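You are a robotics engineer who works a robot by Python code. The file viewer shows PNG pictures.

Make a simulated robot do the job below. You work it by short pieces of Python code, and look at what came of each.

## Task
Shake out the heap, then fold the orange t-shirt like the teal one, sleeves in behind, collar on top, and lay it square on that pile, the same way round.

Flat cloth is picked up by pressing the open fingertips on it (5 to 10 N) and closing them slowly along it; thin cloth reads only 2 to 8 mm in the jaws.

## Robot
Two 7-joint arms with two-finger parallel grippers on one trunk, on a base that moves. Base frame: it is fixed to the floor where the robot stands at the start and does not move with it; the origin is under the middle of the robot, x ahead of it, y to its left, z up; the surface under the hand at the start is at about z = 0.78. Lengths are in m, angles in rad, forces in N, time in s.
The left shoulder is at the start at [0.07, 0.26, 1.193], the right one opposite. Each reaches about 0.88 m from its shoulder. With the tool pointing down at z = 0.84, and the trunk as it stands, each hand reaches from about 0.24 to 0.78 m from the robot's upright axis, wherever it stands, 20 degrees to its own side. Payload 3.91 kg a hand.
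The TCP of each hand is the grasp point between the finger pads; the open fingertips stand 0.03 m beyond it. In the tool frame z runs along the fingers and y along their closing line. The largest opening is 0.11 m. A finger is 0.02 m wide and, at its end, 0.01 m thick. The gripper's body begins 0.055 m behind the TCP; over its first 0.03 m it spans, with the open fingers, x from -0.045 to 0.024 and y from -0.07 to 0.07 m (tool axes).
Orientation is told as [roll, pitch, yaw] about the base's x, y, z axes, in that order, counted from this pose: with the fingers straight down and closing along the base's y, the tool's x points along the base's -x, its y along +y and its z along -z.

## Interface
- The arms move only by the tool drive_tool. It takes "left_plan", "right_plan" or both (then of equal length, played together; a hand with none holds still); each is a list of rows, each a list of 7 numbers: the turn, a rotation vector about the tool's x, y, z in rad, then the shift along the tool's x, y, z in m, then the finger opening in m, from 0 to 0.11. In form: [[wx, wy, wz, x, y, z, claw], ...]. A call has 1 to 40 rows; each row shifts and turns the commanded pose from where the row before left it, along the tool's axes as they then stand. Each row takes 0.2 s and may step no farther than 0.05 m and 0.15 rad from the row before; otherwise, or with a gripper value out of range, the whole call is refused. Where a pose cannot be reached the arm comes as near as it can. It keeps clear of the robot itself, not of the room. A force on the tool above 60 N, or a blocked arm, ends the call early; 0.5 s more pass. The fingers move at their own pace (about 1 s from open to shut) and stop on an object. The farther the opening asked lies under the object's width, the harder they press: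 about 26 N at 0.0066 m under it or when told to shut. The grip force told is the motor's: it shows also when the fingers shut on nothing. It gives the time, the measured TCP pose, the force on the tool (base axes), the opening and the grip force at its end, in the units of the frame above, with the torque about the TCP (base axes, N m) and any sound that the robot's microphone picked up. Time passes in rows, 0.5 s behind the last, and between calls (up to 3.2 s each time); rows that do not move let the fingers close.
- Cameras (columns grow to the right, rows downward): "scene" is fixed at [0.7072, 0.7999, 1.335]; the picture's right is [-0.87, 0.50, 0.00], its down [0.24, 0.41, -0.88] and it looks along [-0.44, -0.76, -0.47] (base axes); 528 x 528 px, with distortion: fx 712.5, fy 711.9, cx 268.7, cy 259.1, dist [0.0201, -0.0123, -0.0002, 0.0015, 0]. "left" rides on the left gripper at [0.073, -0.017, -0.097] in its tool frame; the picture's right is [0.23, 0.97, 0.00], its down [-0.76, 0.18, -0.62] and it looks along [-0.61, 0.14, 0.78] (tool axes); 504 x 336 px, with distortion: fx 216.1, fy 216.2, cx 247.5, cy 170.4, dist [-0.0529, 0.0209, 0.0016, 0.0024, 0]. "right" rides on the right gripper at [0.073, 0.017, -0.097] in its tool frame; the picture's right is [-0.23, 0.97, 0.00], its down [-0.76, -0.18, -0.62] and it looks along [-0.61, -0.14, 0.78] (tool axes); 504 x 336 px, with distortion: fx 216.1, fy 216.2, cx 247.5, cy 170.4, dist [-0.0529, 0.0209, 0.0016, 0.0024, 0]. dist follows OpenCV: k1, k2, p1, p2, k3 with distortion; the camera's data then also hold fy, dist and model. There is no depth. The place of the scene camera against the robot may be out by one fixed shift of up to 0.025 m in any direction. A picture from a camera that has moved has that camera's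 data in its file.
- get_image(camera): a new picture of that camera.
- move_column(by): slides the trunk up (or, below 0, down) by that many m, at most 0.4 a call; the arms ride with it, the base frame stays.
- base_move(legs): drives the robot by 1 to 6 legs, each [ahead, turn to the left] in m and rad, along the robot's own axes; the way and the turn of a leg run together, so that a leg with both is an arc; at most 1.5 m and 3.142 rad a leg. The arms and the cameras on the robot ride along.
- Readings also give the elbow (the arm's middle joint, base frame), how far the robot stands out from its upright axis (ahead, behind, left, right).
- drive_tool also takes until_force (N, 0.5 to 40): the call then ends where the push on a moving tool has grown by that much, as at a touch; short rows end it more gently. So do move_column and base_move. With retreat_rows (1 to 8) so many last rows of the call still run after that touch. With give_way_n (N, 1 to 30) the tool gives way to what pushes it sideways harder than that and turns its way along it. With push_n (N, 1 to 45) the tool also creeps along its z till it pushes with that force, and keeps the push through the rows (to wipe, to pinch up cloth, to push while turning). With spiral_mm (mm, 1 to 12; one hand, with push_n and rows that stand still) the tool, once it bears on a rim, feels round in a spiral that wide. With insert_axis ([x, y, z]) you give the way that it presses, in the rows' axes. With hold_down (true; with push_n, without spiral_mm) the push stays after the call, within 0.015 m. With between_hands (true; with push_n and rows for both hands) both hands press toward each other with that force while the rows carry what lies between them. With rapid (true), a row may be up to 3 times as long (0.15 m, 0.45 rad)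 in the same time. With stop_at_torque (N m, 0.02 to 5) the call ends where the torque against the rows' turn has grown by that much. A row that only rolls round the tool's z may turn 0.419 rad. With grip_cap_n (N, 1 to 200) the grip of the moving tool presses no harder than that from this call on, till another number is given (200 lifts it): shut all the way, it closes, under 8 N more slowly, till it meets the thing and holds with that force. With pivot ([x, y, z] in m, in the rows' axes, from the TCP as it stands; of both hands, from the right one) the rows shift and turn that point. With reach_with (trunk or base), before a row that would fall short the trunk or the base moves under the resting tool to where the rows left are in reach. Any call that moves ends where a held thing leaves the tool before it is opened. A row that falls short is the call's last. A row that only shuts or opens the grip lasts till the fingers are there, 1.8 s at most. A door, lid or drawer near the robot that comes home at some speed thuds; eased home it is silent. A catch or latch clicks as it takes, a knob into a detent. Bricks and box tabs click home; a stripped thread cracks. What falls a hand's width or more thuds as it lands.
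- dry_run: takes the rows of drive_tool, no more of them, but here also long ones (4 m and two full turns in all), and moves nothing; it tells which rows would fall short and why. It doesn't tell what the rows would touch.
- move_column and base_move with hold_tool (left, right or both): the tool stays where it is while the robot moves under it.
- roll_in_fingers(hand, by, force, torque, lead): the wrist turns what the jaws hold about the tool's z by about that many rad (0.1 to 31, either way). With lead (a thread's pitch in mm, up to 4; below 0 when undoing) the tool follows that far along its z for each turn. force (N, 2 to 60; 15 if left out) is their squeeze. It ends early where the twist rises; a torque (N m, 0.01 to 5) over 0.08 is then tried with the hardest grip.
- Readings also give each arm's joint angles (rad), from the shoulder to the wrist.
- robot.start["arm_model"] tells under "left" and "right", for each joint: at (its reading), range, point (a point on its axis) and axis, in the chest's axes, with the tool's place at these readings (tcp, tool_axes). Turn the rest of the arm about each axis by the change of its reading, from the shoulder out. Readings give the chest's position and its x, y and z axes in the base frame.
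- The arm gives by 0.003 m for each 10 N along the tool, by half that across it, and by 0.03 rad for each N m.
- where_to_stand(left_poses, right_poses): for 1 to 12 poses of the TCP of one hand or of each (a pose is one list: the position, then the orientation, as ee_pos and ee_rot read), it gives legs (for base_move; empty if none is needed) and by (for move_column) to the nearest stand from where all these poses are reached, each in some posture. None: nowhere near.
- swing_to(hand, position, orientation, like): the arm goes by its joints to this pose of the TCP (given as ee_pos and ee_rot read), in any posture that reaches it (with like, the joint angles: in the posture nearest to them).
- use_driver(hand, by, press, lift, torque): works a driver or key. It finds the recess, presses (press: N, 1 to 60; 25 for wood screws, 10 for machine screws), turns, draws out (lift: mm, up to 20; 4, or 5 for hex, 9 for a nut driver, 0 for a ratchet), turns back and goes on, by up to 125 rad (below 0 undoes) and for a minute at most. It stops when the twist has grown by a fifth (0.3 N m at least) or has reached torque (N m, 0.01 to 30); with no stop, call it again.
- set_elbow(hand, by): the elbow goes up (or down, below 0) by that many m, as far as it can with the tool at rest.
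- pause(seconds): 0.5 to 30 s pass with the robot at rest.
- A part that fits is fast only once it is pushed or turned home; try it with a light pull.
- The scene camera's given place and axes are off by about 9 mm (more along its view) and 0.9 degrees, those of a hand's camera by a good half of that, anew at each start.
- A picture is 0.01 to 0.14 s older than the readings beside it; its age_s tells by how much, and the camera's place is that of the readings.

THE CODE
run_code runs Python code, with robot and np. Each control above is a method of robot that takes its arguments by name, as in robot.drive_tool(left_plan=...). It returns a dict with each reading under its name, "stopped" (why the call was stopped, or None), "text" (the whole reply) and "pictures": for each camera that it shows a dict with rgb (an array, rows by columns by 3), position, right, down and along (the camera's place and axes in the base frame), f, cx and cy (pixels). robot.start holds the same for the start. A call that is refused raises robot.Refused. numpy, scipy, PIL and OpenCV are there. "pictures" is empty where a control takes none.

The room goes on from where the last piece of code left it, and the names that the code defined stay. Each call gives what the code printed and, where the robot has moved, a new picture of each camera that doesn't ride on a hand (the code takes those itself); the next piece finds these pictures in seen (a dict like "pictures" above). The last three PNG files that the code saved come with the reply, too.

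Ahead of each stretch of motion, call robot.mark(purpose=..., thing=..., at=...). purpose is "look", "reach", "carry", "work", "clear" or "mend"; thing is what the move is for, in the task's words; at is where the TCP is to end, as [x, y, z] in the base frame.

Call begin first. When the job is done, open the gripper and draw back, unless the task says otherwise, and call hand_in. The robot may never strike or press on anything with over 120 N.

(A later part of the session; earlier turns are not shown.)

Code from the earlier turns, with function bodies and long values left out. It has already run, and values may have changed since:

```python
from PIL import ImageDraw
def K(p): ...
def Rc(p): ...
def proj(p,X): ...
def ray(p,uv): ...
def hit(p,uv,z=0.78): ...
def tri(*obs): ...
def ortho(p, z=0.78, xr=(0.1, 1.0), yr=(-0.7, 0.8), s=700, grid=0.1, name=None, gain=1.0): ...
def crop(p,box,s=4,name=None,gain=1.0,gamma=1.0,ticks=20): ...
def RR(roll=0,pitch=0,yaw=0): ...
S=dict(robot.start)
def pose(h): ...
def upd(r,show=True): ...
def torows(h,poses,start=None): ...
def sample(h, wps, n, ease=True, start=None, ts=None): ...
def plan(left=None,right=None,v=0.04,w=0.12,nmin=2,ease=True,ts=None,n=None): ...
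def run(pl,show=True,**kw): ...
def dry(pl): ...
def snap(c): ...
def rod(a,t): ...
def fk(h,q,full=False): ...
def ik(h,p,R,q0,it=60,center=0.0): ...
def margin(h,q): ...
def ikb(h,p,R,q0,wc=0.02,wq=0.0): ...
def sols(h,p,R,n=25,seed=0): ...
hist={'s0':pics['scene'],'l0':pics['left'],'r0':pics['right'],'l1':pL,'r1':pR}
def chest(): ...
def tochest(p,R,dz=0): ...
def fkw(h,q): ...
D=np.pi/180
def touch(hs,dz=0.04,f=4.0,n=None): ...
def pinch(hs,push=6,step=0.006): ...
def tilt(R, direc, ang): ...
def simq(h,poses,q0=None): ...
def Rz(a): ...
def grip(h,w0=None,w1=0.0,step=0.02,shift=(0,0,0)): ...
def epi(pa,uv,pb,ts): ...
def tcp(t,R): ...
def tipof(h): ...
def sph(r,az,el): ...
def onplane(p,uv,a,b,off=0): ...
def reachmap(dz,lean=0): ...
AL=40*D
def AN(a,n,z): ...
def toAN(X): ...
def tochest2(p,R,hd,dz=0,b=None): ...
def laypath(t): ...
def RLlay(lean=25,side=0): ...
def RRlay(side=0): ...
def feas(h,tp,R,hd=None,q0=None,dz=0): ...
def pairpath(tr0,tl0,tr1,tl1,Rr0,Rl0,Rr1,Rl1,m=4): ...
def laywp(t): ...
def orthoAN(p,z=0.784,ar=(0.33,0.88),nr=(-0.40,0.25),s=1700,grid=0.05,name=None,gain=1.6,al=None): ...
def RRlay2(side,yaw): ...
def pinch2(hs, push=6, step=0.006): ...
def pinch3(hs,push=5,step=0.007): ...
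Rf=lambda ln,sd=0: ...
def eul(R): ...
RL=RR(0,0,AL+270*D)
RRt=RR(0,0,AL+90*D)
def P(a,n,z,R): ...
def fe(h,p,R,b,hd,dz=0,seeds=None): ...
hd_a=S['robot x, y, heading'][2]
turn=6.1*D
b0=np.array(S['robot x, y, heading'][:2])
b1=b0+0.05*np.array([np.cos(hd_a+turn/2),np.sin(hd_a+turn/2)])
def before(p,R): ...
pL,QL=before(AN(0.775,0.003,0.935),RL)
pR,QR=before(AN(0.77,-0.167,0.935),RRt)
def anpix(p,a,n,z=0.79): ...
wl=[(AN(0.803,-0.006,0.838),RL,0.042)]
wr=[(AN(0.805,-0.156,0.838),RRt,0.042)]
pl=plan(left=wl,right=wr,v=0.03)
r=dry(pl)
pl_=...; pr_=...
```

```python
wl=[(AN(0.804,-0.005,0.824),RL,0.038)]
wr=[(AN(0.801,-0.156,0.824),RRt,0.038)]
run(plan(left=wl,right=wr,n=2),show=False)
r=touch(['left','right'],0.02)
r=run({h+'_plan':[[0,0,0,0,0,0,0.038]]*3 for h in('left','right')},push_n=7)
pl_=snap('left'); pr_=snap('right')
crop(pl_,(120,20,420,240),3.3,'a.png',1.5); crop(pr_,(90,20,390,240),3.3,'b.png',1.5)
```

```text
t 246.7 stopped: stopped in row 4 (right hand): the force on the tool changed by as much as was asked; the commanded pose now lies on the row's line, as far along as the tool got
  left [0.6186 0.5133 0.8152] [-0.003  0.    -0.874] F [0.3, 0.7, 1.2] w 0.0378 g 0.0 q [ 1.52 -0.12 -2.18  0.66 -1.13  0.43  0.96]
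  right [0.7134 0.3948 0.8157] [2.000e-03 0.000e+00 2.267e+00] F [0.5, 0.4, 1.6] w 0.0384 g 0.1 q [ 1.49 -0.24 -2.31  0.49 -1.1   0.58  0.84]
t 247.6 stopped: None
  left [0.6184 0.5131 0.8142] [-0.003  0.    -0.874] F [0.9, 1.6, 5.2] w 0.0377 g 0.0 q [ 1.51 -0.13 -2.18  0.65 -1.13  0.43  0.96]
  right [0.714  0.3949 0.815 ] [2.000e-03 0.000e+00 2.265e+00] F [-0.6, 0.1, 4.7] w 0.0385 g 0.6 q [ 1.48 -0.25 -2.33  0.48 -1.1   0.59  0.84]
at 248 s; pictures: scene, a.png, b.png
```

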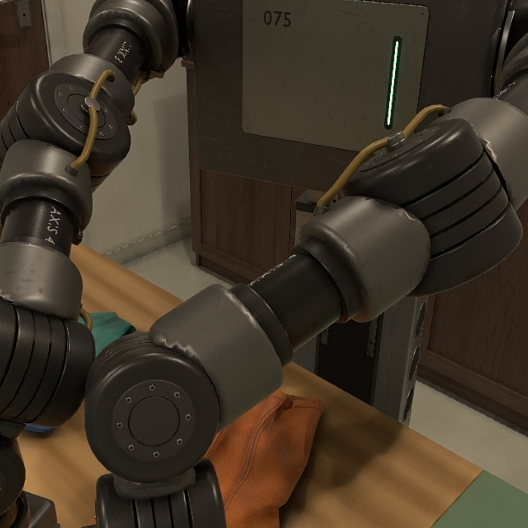

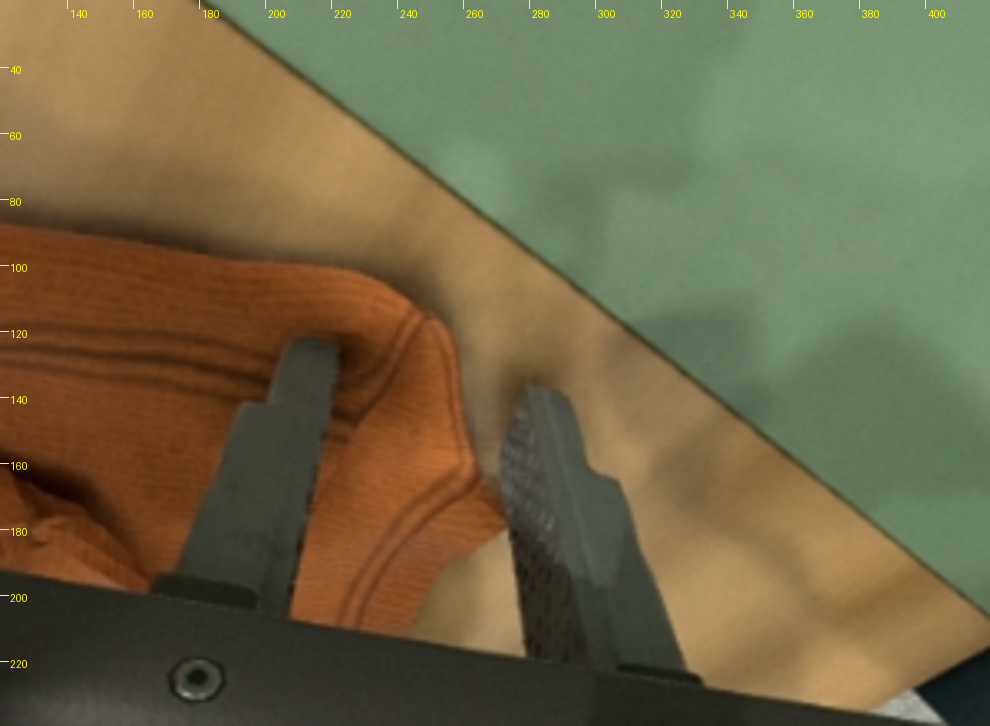

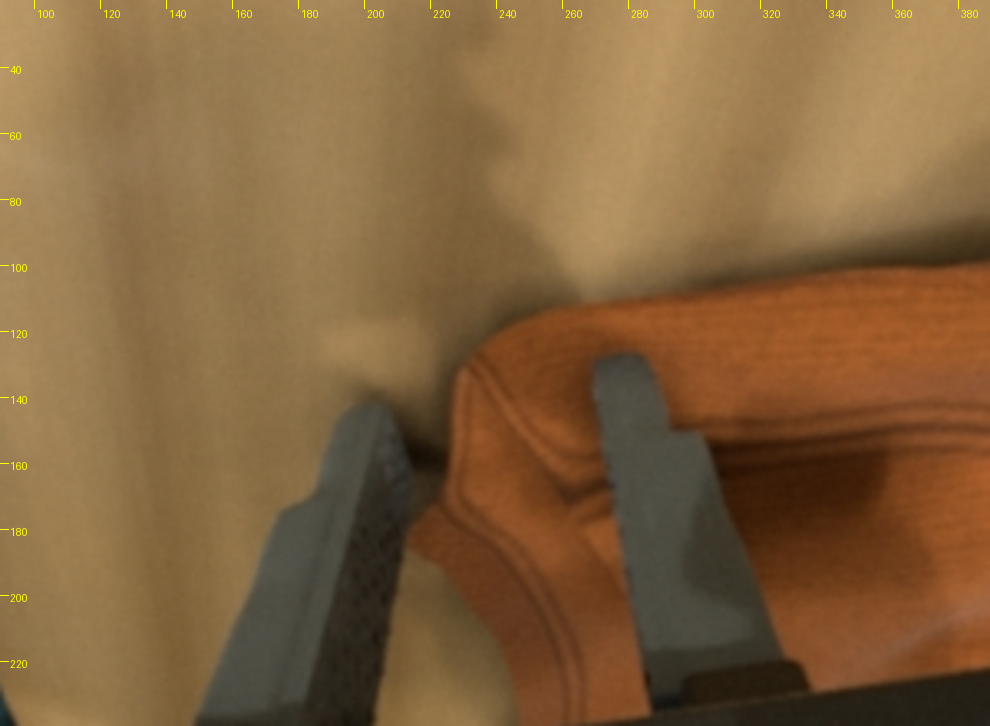

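```python
r=pinch3(['left','right'],push=6)
pl_=snap('left'); pr_=snap('right')
crop(pl_,(120,20,420,240),3.3,'a.png',1.5); crop(pr_,(90,20,390,240),3.3,'b.png',1.5)
ps_=snap('scene'); orthoAN(ps_,z=0.788,name='c.png',ar=(0.35,0.65),nr=(-0.25,0.05),s=2400,grid=0.025,gain=1.4)
print(toAN(pose('left')[0]),toAN(pose('right')[0]))
```

```text
t 250.9 stopped: None
  left [0.6188 0.5127 0.8146] [ 0.002 -0.002 -0.874] F [-0.5, -0.4, 6.2] w 0.0036 g 21.0 q [ 1.51 -0.12 -2.17  0.66 -1.13  0.42  0.96]
  right [0.714  0.3944 0.8148] [-0.003 -0.003  2.269] F [0.6, 0.3, 5.6] w 0.0036 g 26.1 q [ 1.49 -0.23 -2.3   0.49 -1.1   0.56  0.84]
[ 0.80358551 -0.00500599  0.8146    ] [ 0.80047117 -0.15682242  0.8148    ]
at 252 s; pictures: scene, a.png, b.png, c.png
```

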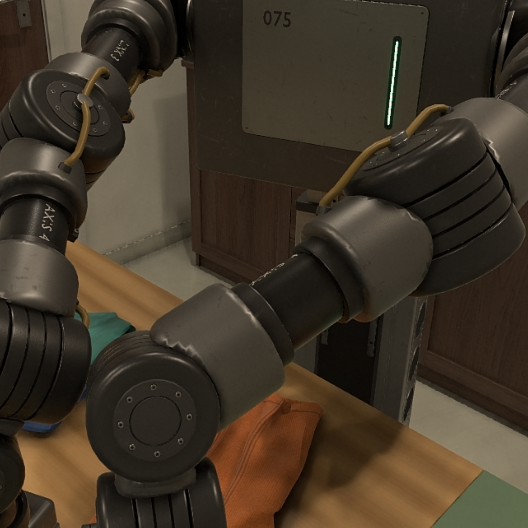

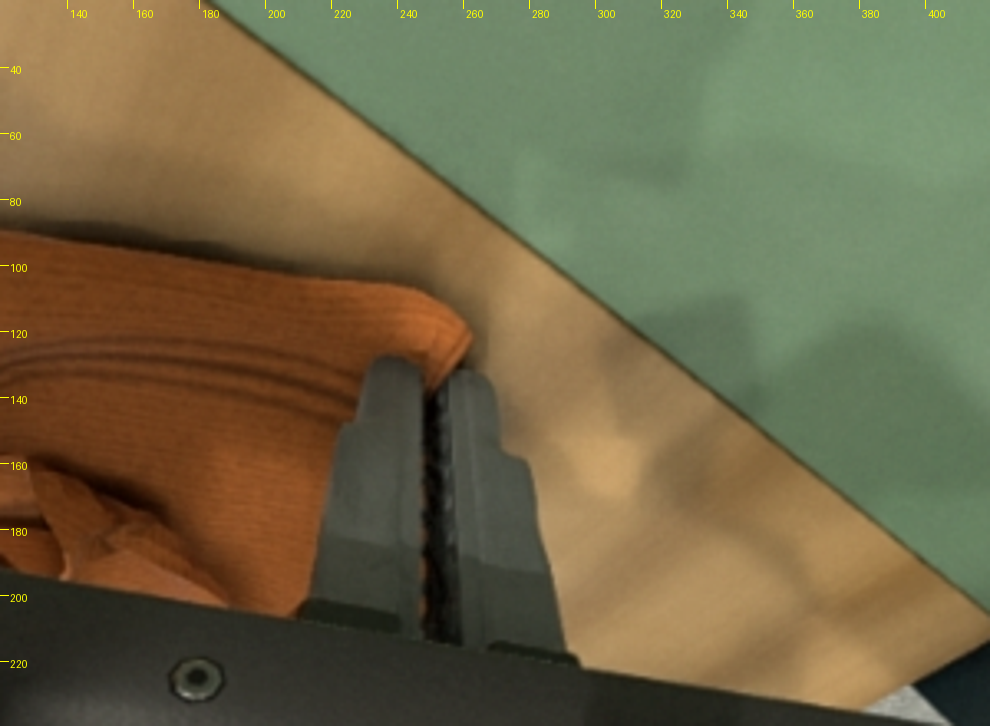

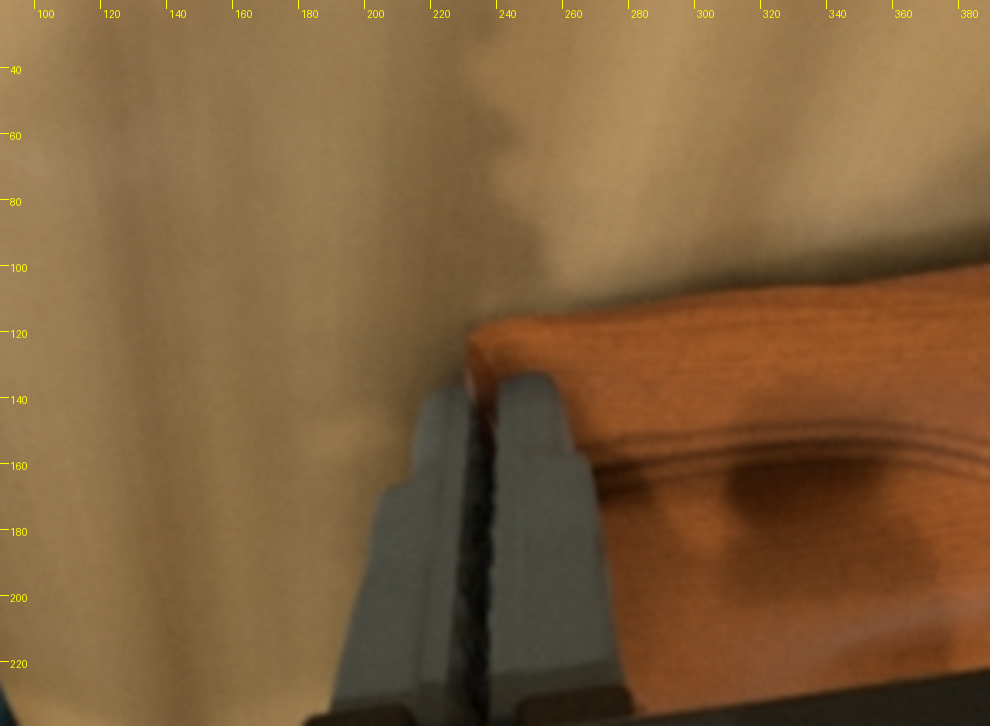

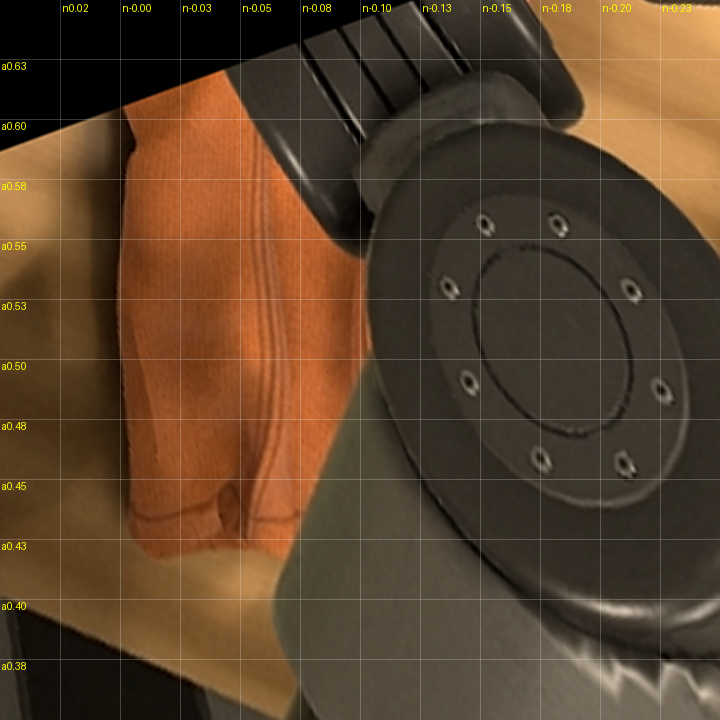

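```python
NL,NR=-0.005,-0.157
def both(pts,RLs=None,RRs=None,w=0,dn=0):
    wl=[];wr=[]
    for i,(a,zt) in enumerate(pts):
        A=RLs[i] if RLs else RL; B=RRs[i] if RRs else RRt
        wl.append((AN(a+0.0015,NL+dn,zt)-0.03*A[:,2],A,w)); wr.append((AN(a-0.0015,NR+dn,zt)-0.03*B[:,2],B,w))
    return wl,wr
wl,wr=both([(0.785,0.815),(0.745,0.858),(0.70,0.90)])
pl=plan(left=wl,right=wr,v=0.03)
r=dry(pl)
if 'short' not in r['text']:
    robot.mark(purpose='work',thing='collar end of the orange t-shirt',at=[float(x) for x in wr[-1][0]])
    run(pl)
    pl_=snap('left'); pr_=snap('right')
    crop(pl_,(0,0,504,336),2.2,'a.png',1.4); crop(pr_,(0,0,504,336),2.2,'b.png',1.4)
```

```text
7 rows: every row is in reach
t 254.6 stopped: None
  left [0.5411 0.447  0.9277] [ 0.002 -0.002 -0.874] F [0.3, 1.0, -0.1] w 0.0034 g 19.5 q [ 1.8   0.13 -1.98  1.53 -1.2   0.24  1.46]
  right [0.636  0.3298 0.9271] [0.005 0.    2.267] F [0.5, 0.7, -0.2] w 0.0035 g 26.0 q [ 1.78  0.1  -1.96  1.46 -1.22  0.26  1.31]
at 255 s; pictures: scene, a.png, b.png
```

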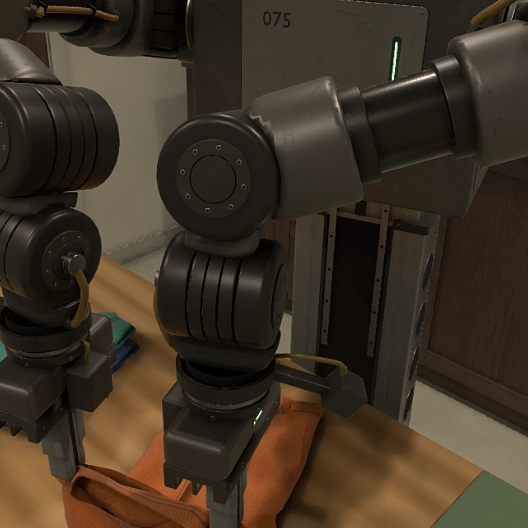

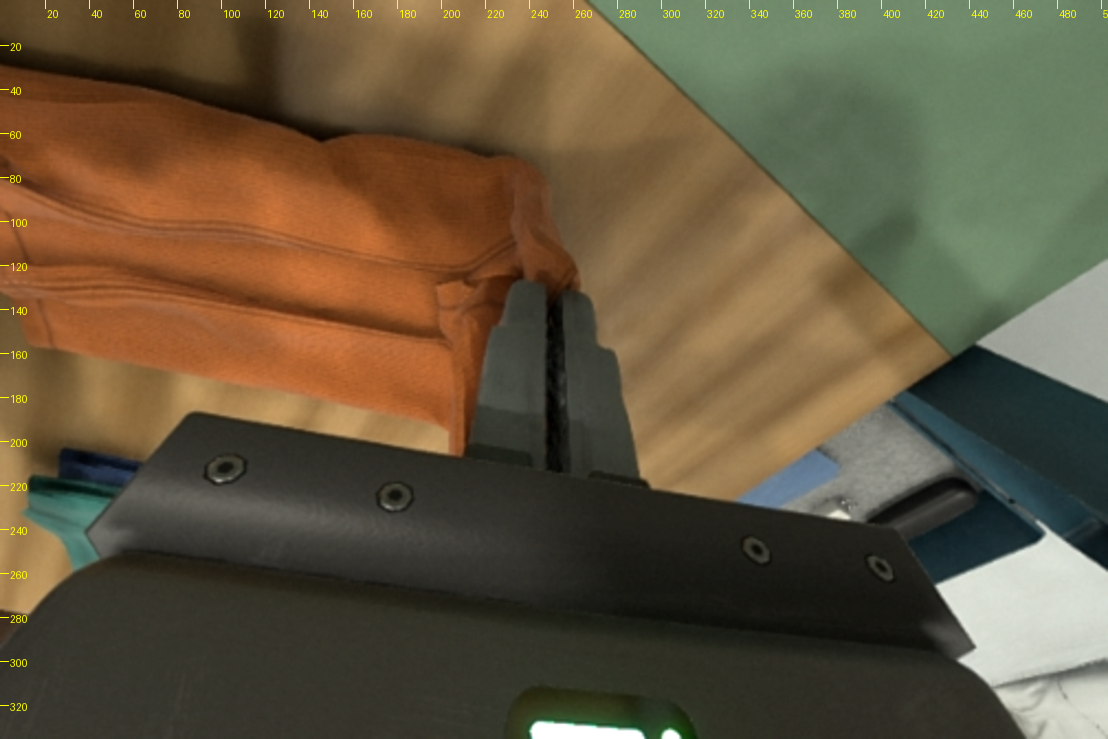

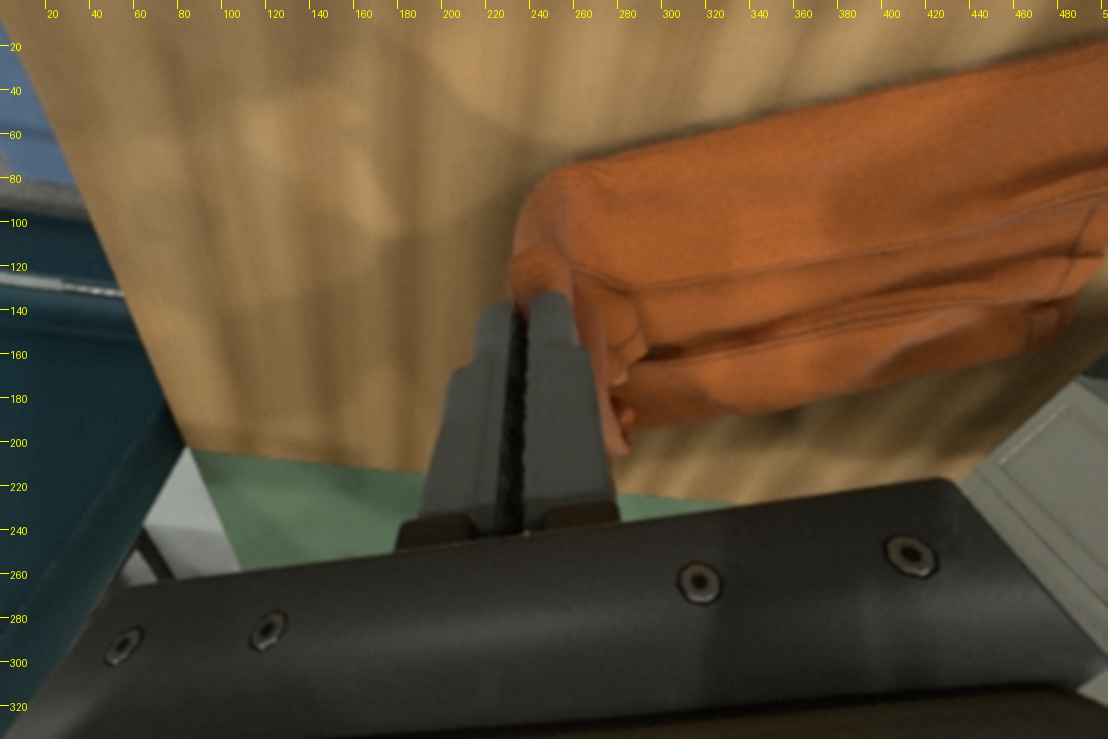

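```python
wl,wr=both([(0.655,0.942),(0.605,0.965),(0.555,0.932),(0.50,0.878),(0.468,0.846)],dn=-0.002)
pl=plan(left=wl,right=wr,v=0.035)
r=dry(pl)
wl2,wr2=both([(0.655,0.942),(0.605,0.965),(0.555,0.932),(0.50,0.878),(0.468,0.846),(0.42,0.80),(0.40,0.785)],dn=-0.002)
dry(plan(left=wl2,right=wr2,v=0.035))
if 'short' not in r['text']:
    robot.mark(purpose='work',thing='collar end of the orange t-shirt',at=[float(x) for x in wr[-1][0]])
    run(pl)
    pl_=snap('left'); pr_=snap('right'); ps_=snap('scene')
    crop(pl_,(0,0,504,336),2.2,'a.png',1.4); crop(pr_,(0,0,504,336),2.2,'b.png',1.4); crop(ps_,(60,300,380,528),3.3,'c.png',1.3)
```

```text
12 rows: every row is in reach
16 rows: right hand would fall short: row 16 (row 16: the arm would meet the other arm; short by 0.01 m and 0.0 rad; another posture of the arm reaches the last pose; with reach_with the robot looks for a place from which the rows are in reach)
t 257.9 stopped: None
  left [0.3644 0.2965 0.8769] [-0.007  0.005 -0.874] F [0.6, 0.5, 0.2] w 0.0034 g 19.8 q [ 1.71  0.01 -1.96  2.31 -1.18 -0.14  2.3 ]
  right [0.4595 0.1782 0.8759] [-2.000e-03  3.000e-03  2.267e+00] F [0.3, 0.3, 0.2] w 0.0035 g 25.8 q [ 1.73  0.07 -2.    2.35 -1.16 -0.17  2.15]
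at 258 s; pictures: scene, a.png, b.png, c.png
```

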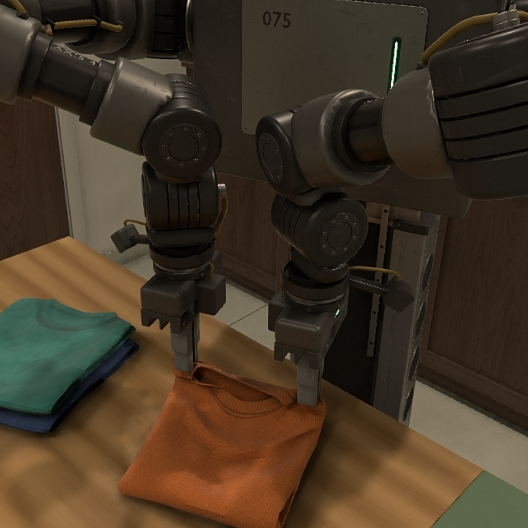

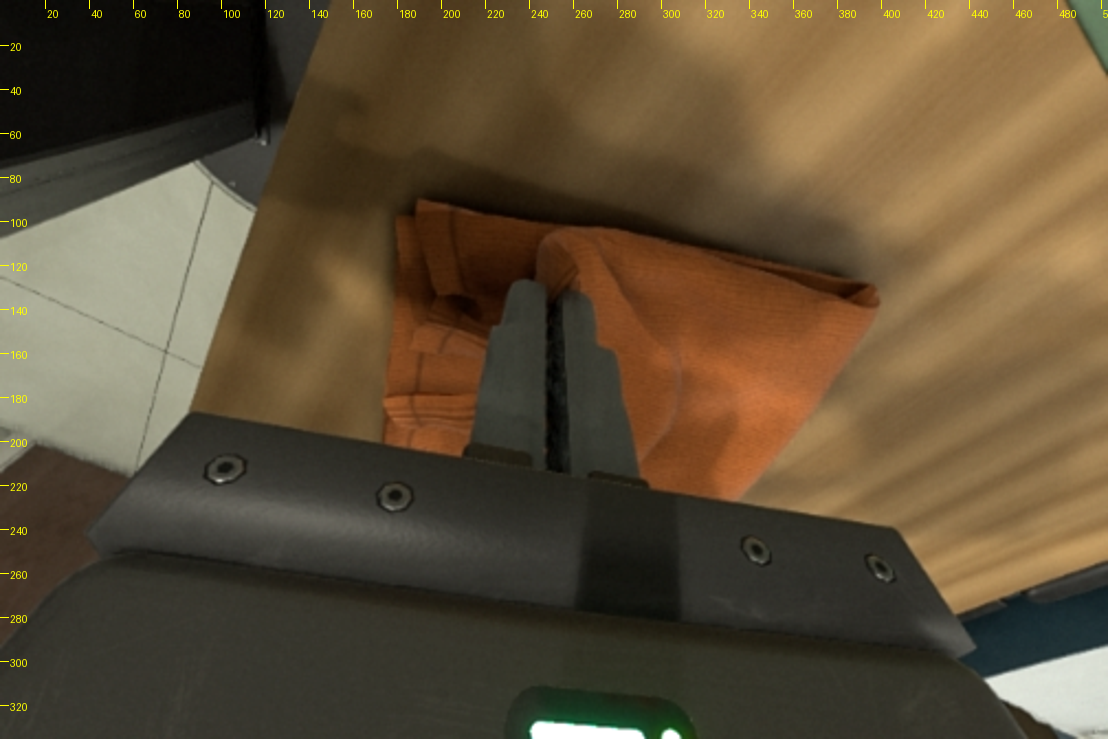

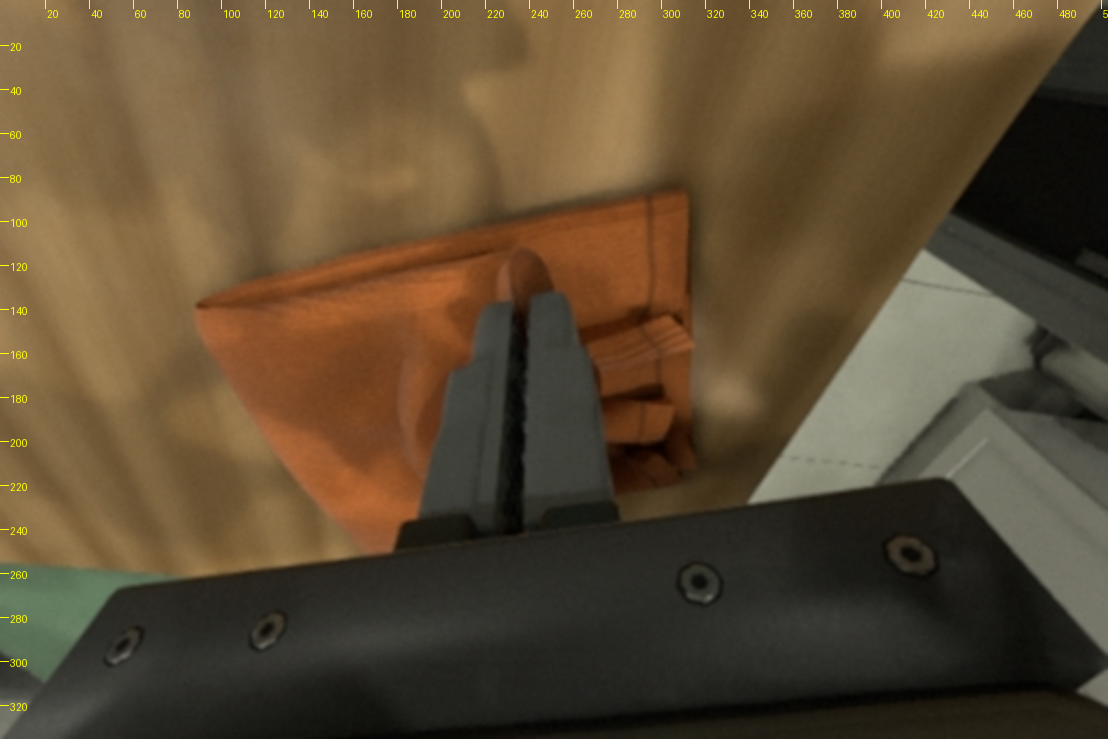

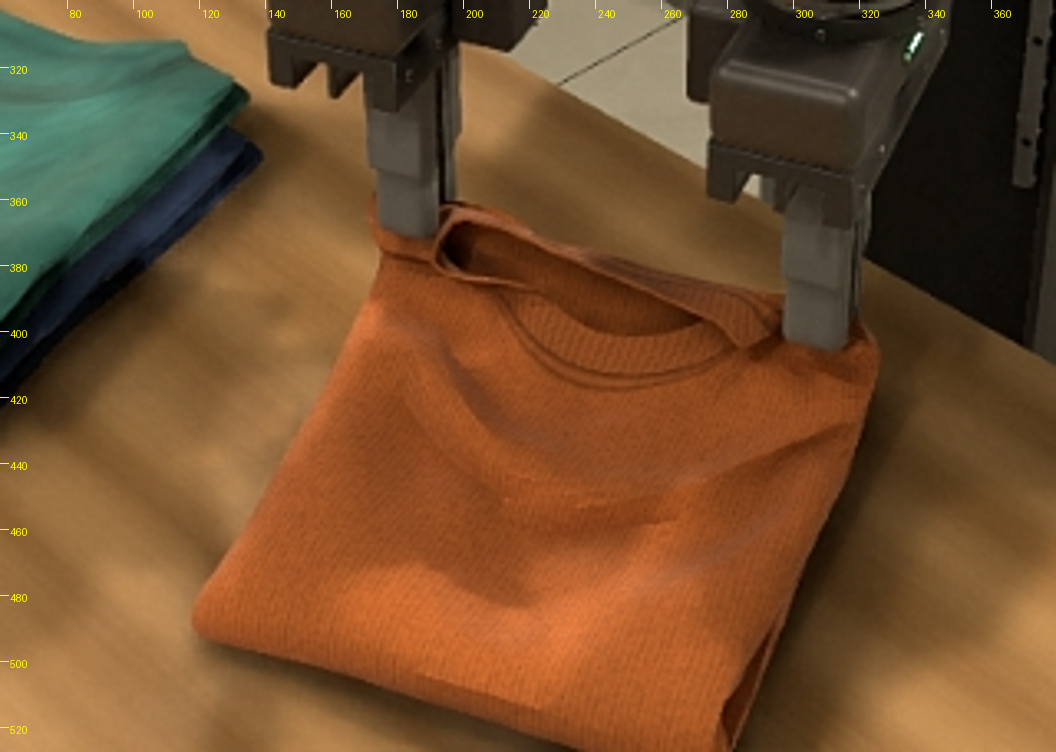

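```python
hist['c4l']=pl_; hist['c4r']=pr_; hist['c4s']=ps_
for nm,p,uv,z in [('L hem bottom',pl_,(179.5,97),0.784),('L hem flap',pl_,(189,90),0.80),('L fold',pl_,(399,134),0.80),('R hem',pr_,(311,86),0.79),('R fold',pr_,(88,139),0.795),('Lhem by R',pr_,(316,212),0.785),('R hem by L',pl_,(174,195),0.785),
   ('scene fold R',ps_,(119,490),0.795),('scene fold L',ps_,(281,526),0.80)]:
    print(nm,np.round(toAN(hit(p,uv,z)),4))
crop(ps_,(160,340,340,440),6,'a.png',1.5,0.9,ticks=10)
orthoAN(pl_,name='b.png',ar=(0.35,0.66),nr=(-0.22,0.06),s=3000,z=0.79,grid=0.025)
orthoAN(pr_,name='c.png',ar=(0.35,0.66),nr=(-0.22,0.06),s=3000,z=0.79,grid=0.025)
```

```text
L hem bottom [ 0.4085 -0.0134  0.784 ]
L hem flap [4.196e-01 7.000e-04 8.000e-01]
L fold [0.6095 0.005  0.8   ]
R hem [ 0.4111 -0.1644  0.79  ]
R fold [ 0.624  -0.1661  0.795 ]
Lhem by R [0.4121 0.0035 0.785 ]
R hem by L [ 0.4068 -0.1387  0.785 ]
scene fold R [ 0.6208 -0.1594  0.795 ]
scene fold L [0.6118 0.0083 0.8   ]
at 258 s; pictures: a.png, b.png, c.png
```

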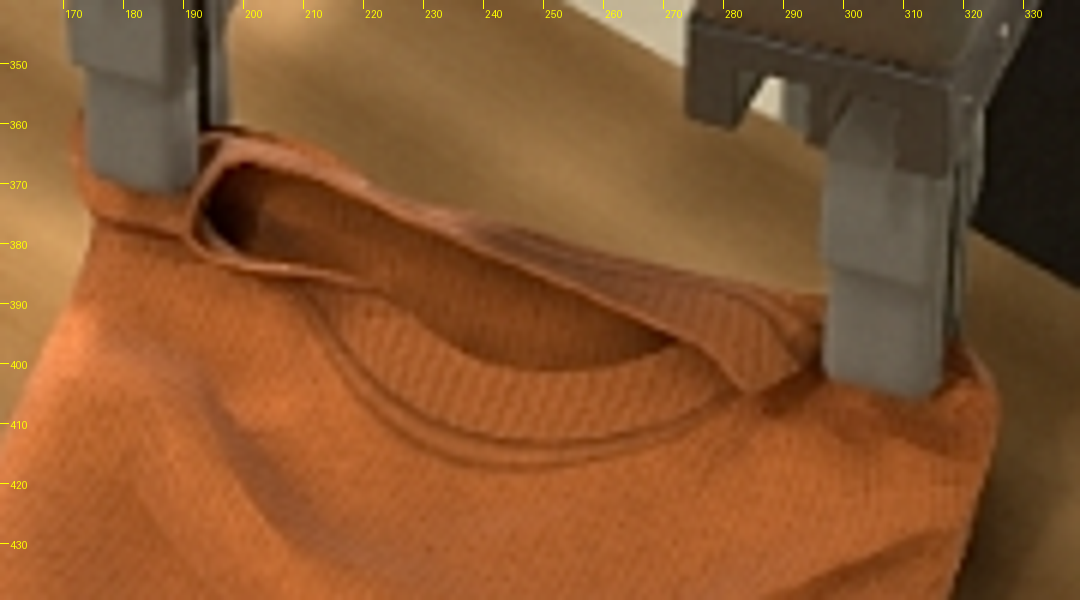

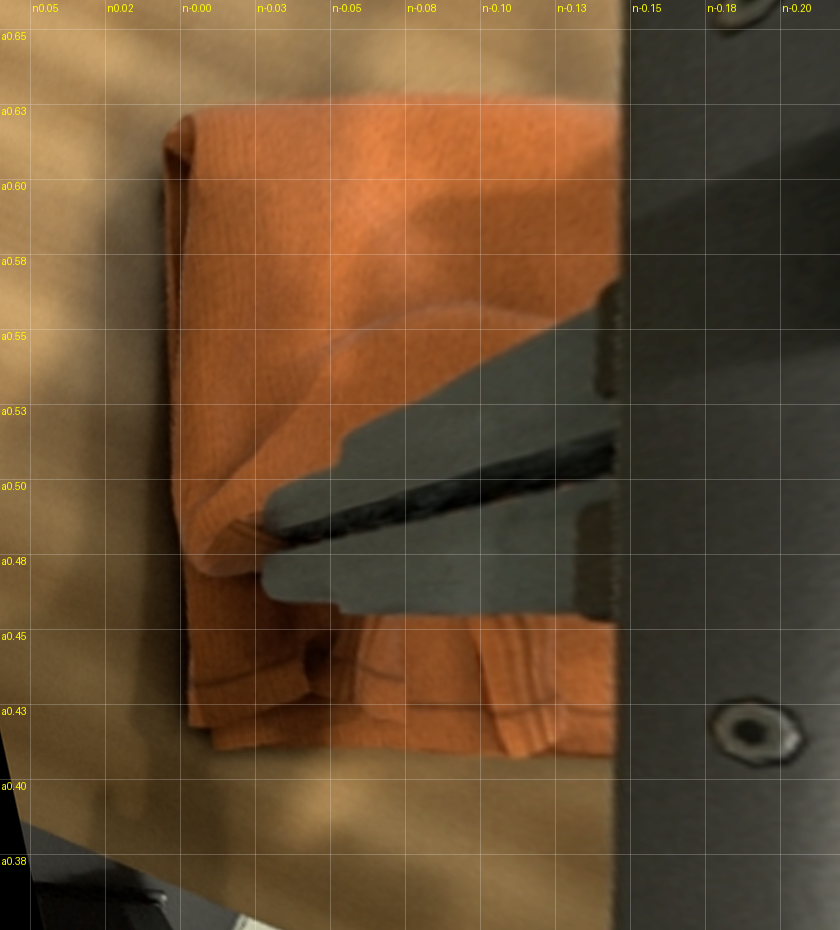

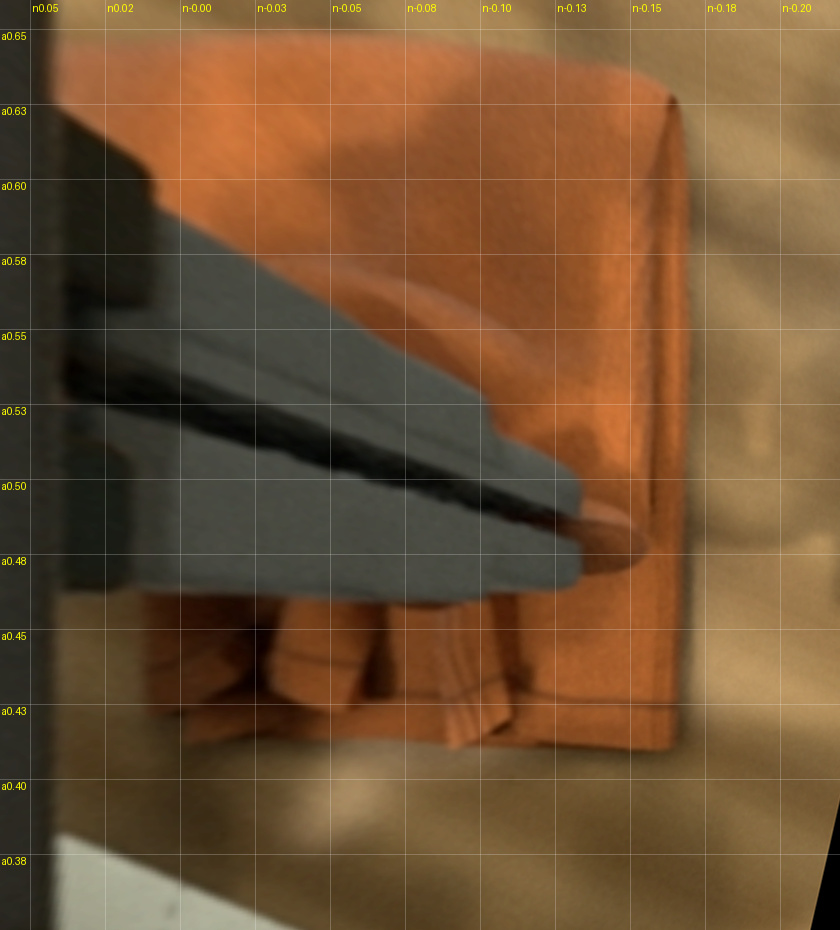

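```python
def RLx(side=0,lean=0): return tilt(tilt(RL,AL,lean*D),AL+np.pi/2,-side*D)
def RRx(side=0,lean=0): return tilt(tilt(RRt,AL,lean*D),AL+np.pi/2,side*D)
NL,NR=-0.005,-0.159
wl,wr=both([(0.447,0.822),(0.431,0.801)],[RLx(2),RLx(3)],[RRx(2),RRx(3)],dn=-0.002)
pl=plan(left=wl,right=wr,v=0.018)
r=dry(pl)
if 'short' not in r['text']:
    robot.mark(purpose='work',thing='collar end of the orange t-shirt',at=[float(x) for x in wr[-1][0]])
    run(pl)
    pl_=snap('left'); pr_=snap('right'); ps_=snap('scene')
    orthoAN(pl_,name='a.png',ar=(0.35,0.66),nr=(-0.22,0.06),s=3000,z=0.795,grid=0.025)
    orthoAN(pr_,name='b.png',ar=(0.35,0.66),nr=(-0.22,0.06),s=3000,z=0.795,grid=0.025)
    crop(ps_,(100,320,360,528),4,'c.png',1.4)
```

```text
4 rows: every row is in reach
t 261.1 stopped: None
  left [0.3358 0.2736 0.8305] [ 0.007 -0.052 -0.866] F [0.6, 0.9, 0.7] w 0.0035 g 20.0 q [ 1.57 -0.04 -2.05  2.36 -1.19 -0.37  2.4 ]
  right [0.4332 0.1523 0.8312] [ 0.005 -0.051  2.265] F [0.3, 0.8, 0.5] w 0.0035 g 25.8 q [ 1.6   0.04 -2.09  2.4  -1.13 -0.38  2.2 ]
at 261 s; pictures: scene, a.png, b.png, c.png
```

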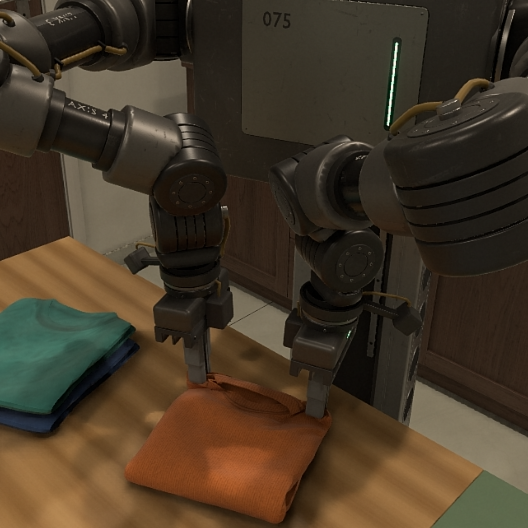

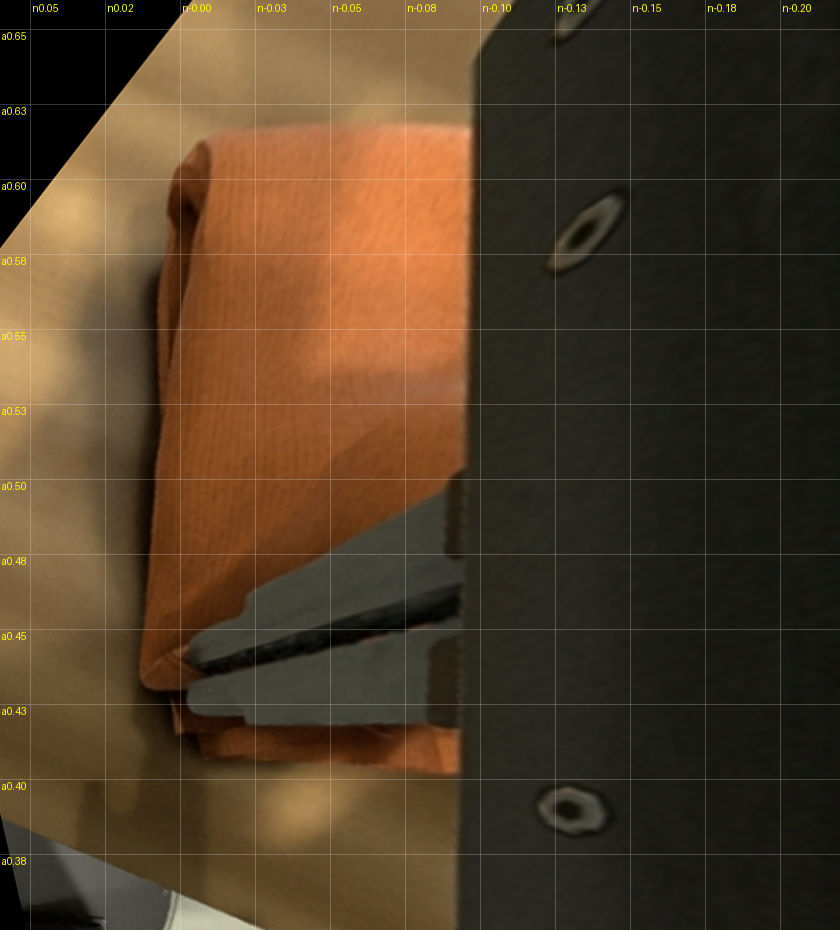

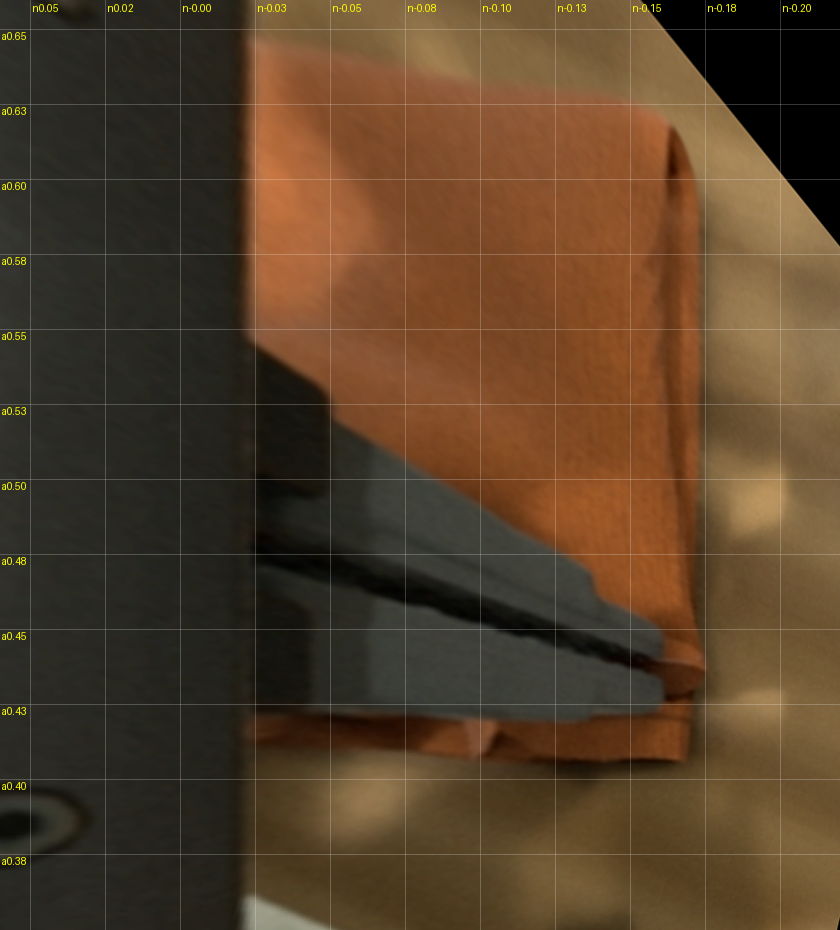

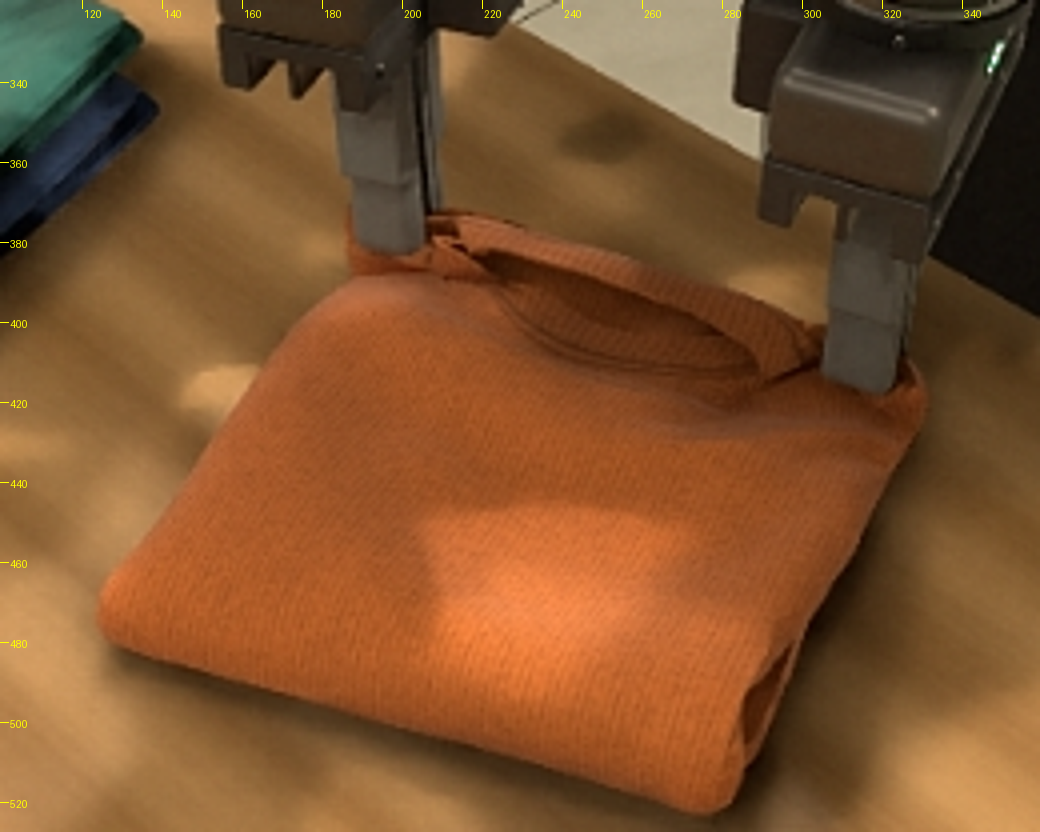

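```python
A=RLx(3,-2);B=RRx(3,-2)
def rel(h,a,n,zt,R,w): return (AN(a,n,zt)-0.03*R[:,2],R,w)
wl=[rel('left',0.430,-0.008,0.802,A,0.012),rel('left',0.423,-0.008,0.804,A,0.024),rel('left',0.419,-0.008,0.805,A,0.032),rel('left',0.419,-0.008,0.805,A,0.032)]
wr=[rel('right',0.427,-0.161,0.802,B,0.012),rel('right',0.420,-0.161,0.804,B,0.024),rel('right',0.416,-0.161,0.805,B,0.032),rel('right',0.416,-0.161,0.805,B,0.032)]
pl={'left_plan':torows('left',wl[:3]),'right_plan':torows('right',wr[:3])}
r=dry(pl)
if 'short' not in r['text']:
    robot.mark(purpose='clear',thing='collar end of the orange t-shirt',at=[float(x) for x in wr[-1][0]])
    run(pl)
    pl_=snap('left'); pr_=snap('right'); ps_=snap('scene')
    crop(pl_,(120,20,420,240),3.3,'a.png',1.5); crop(pr_,(90,20,390,240),3.3,'b.png',1.5)
    crop(ps_,(160,340,360,460),5.3,'c.png',1.5,0.9)
```

```text
3 rows: every row is in reach
t 262.3 stopped: None
  left [0.3259 0.2654 0.8349] [-0.042 -0.054 -0.876] F [0.4, 0.7, 0.0] w 0.0319 g 0.0 q [ 1.57 -0.04 -2.03  2.38 -1.17 -0.34  2.4 ]
  right [0.4246 0.1431 0.8344] [ 0.028 -0.051  2.272] F [0.8, 0.2, 0.2] w 0.0323 g 0.1 q [ 1.6   0.03 -2.09  2.43 -1.13 -0.37  2.23]
at 262 s; pictures: scene, a.png, b.png, c.png
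```

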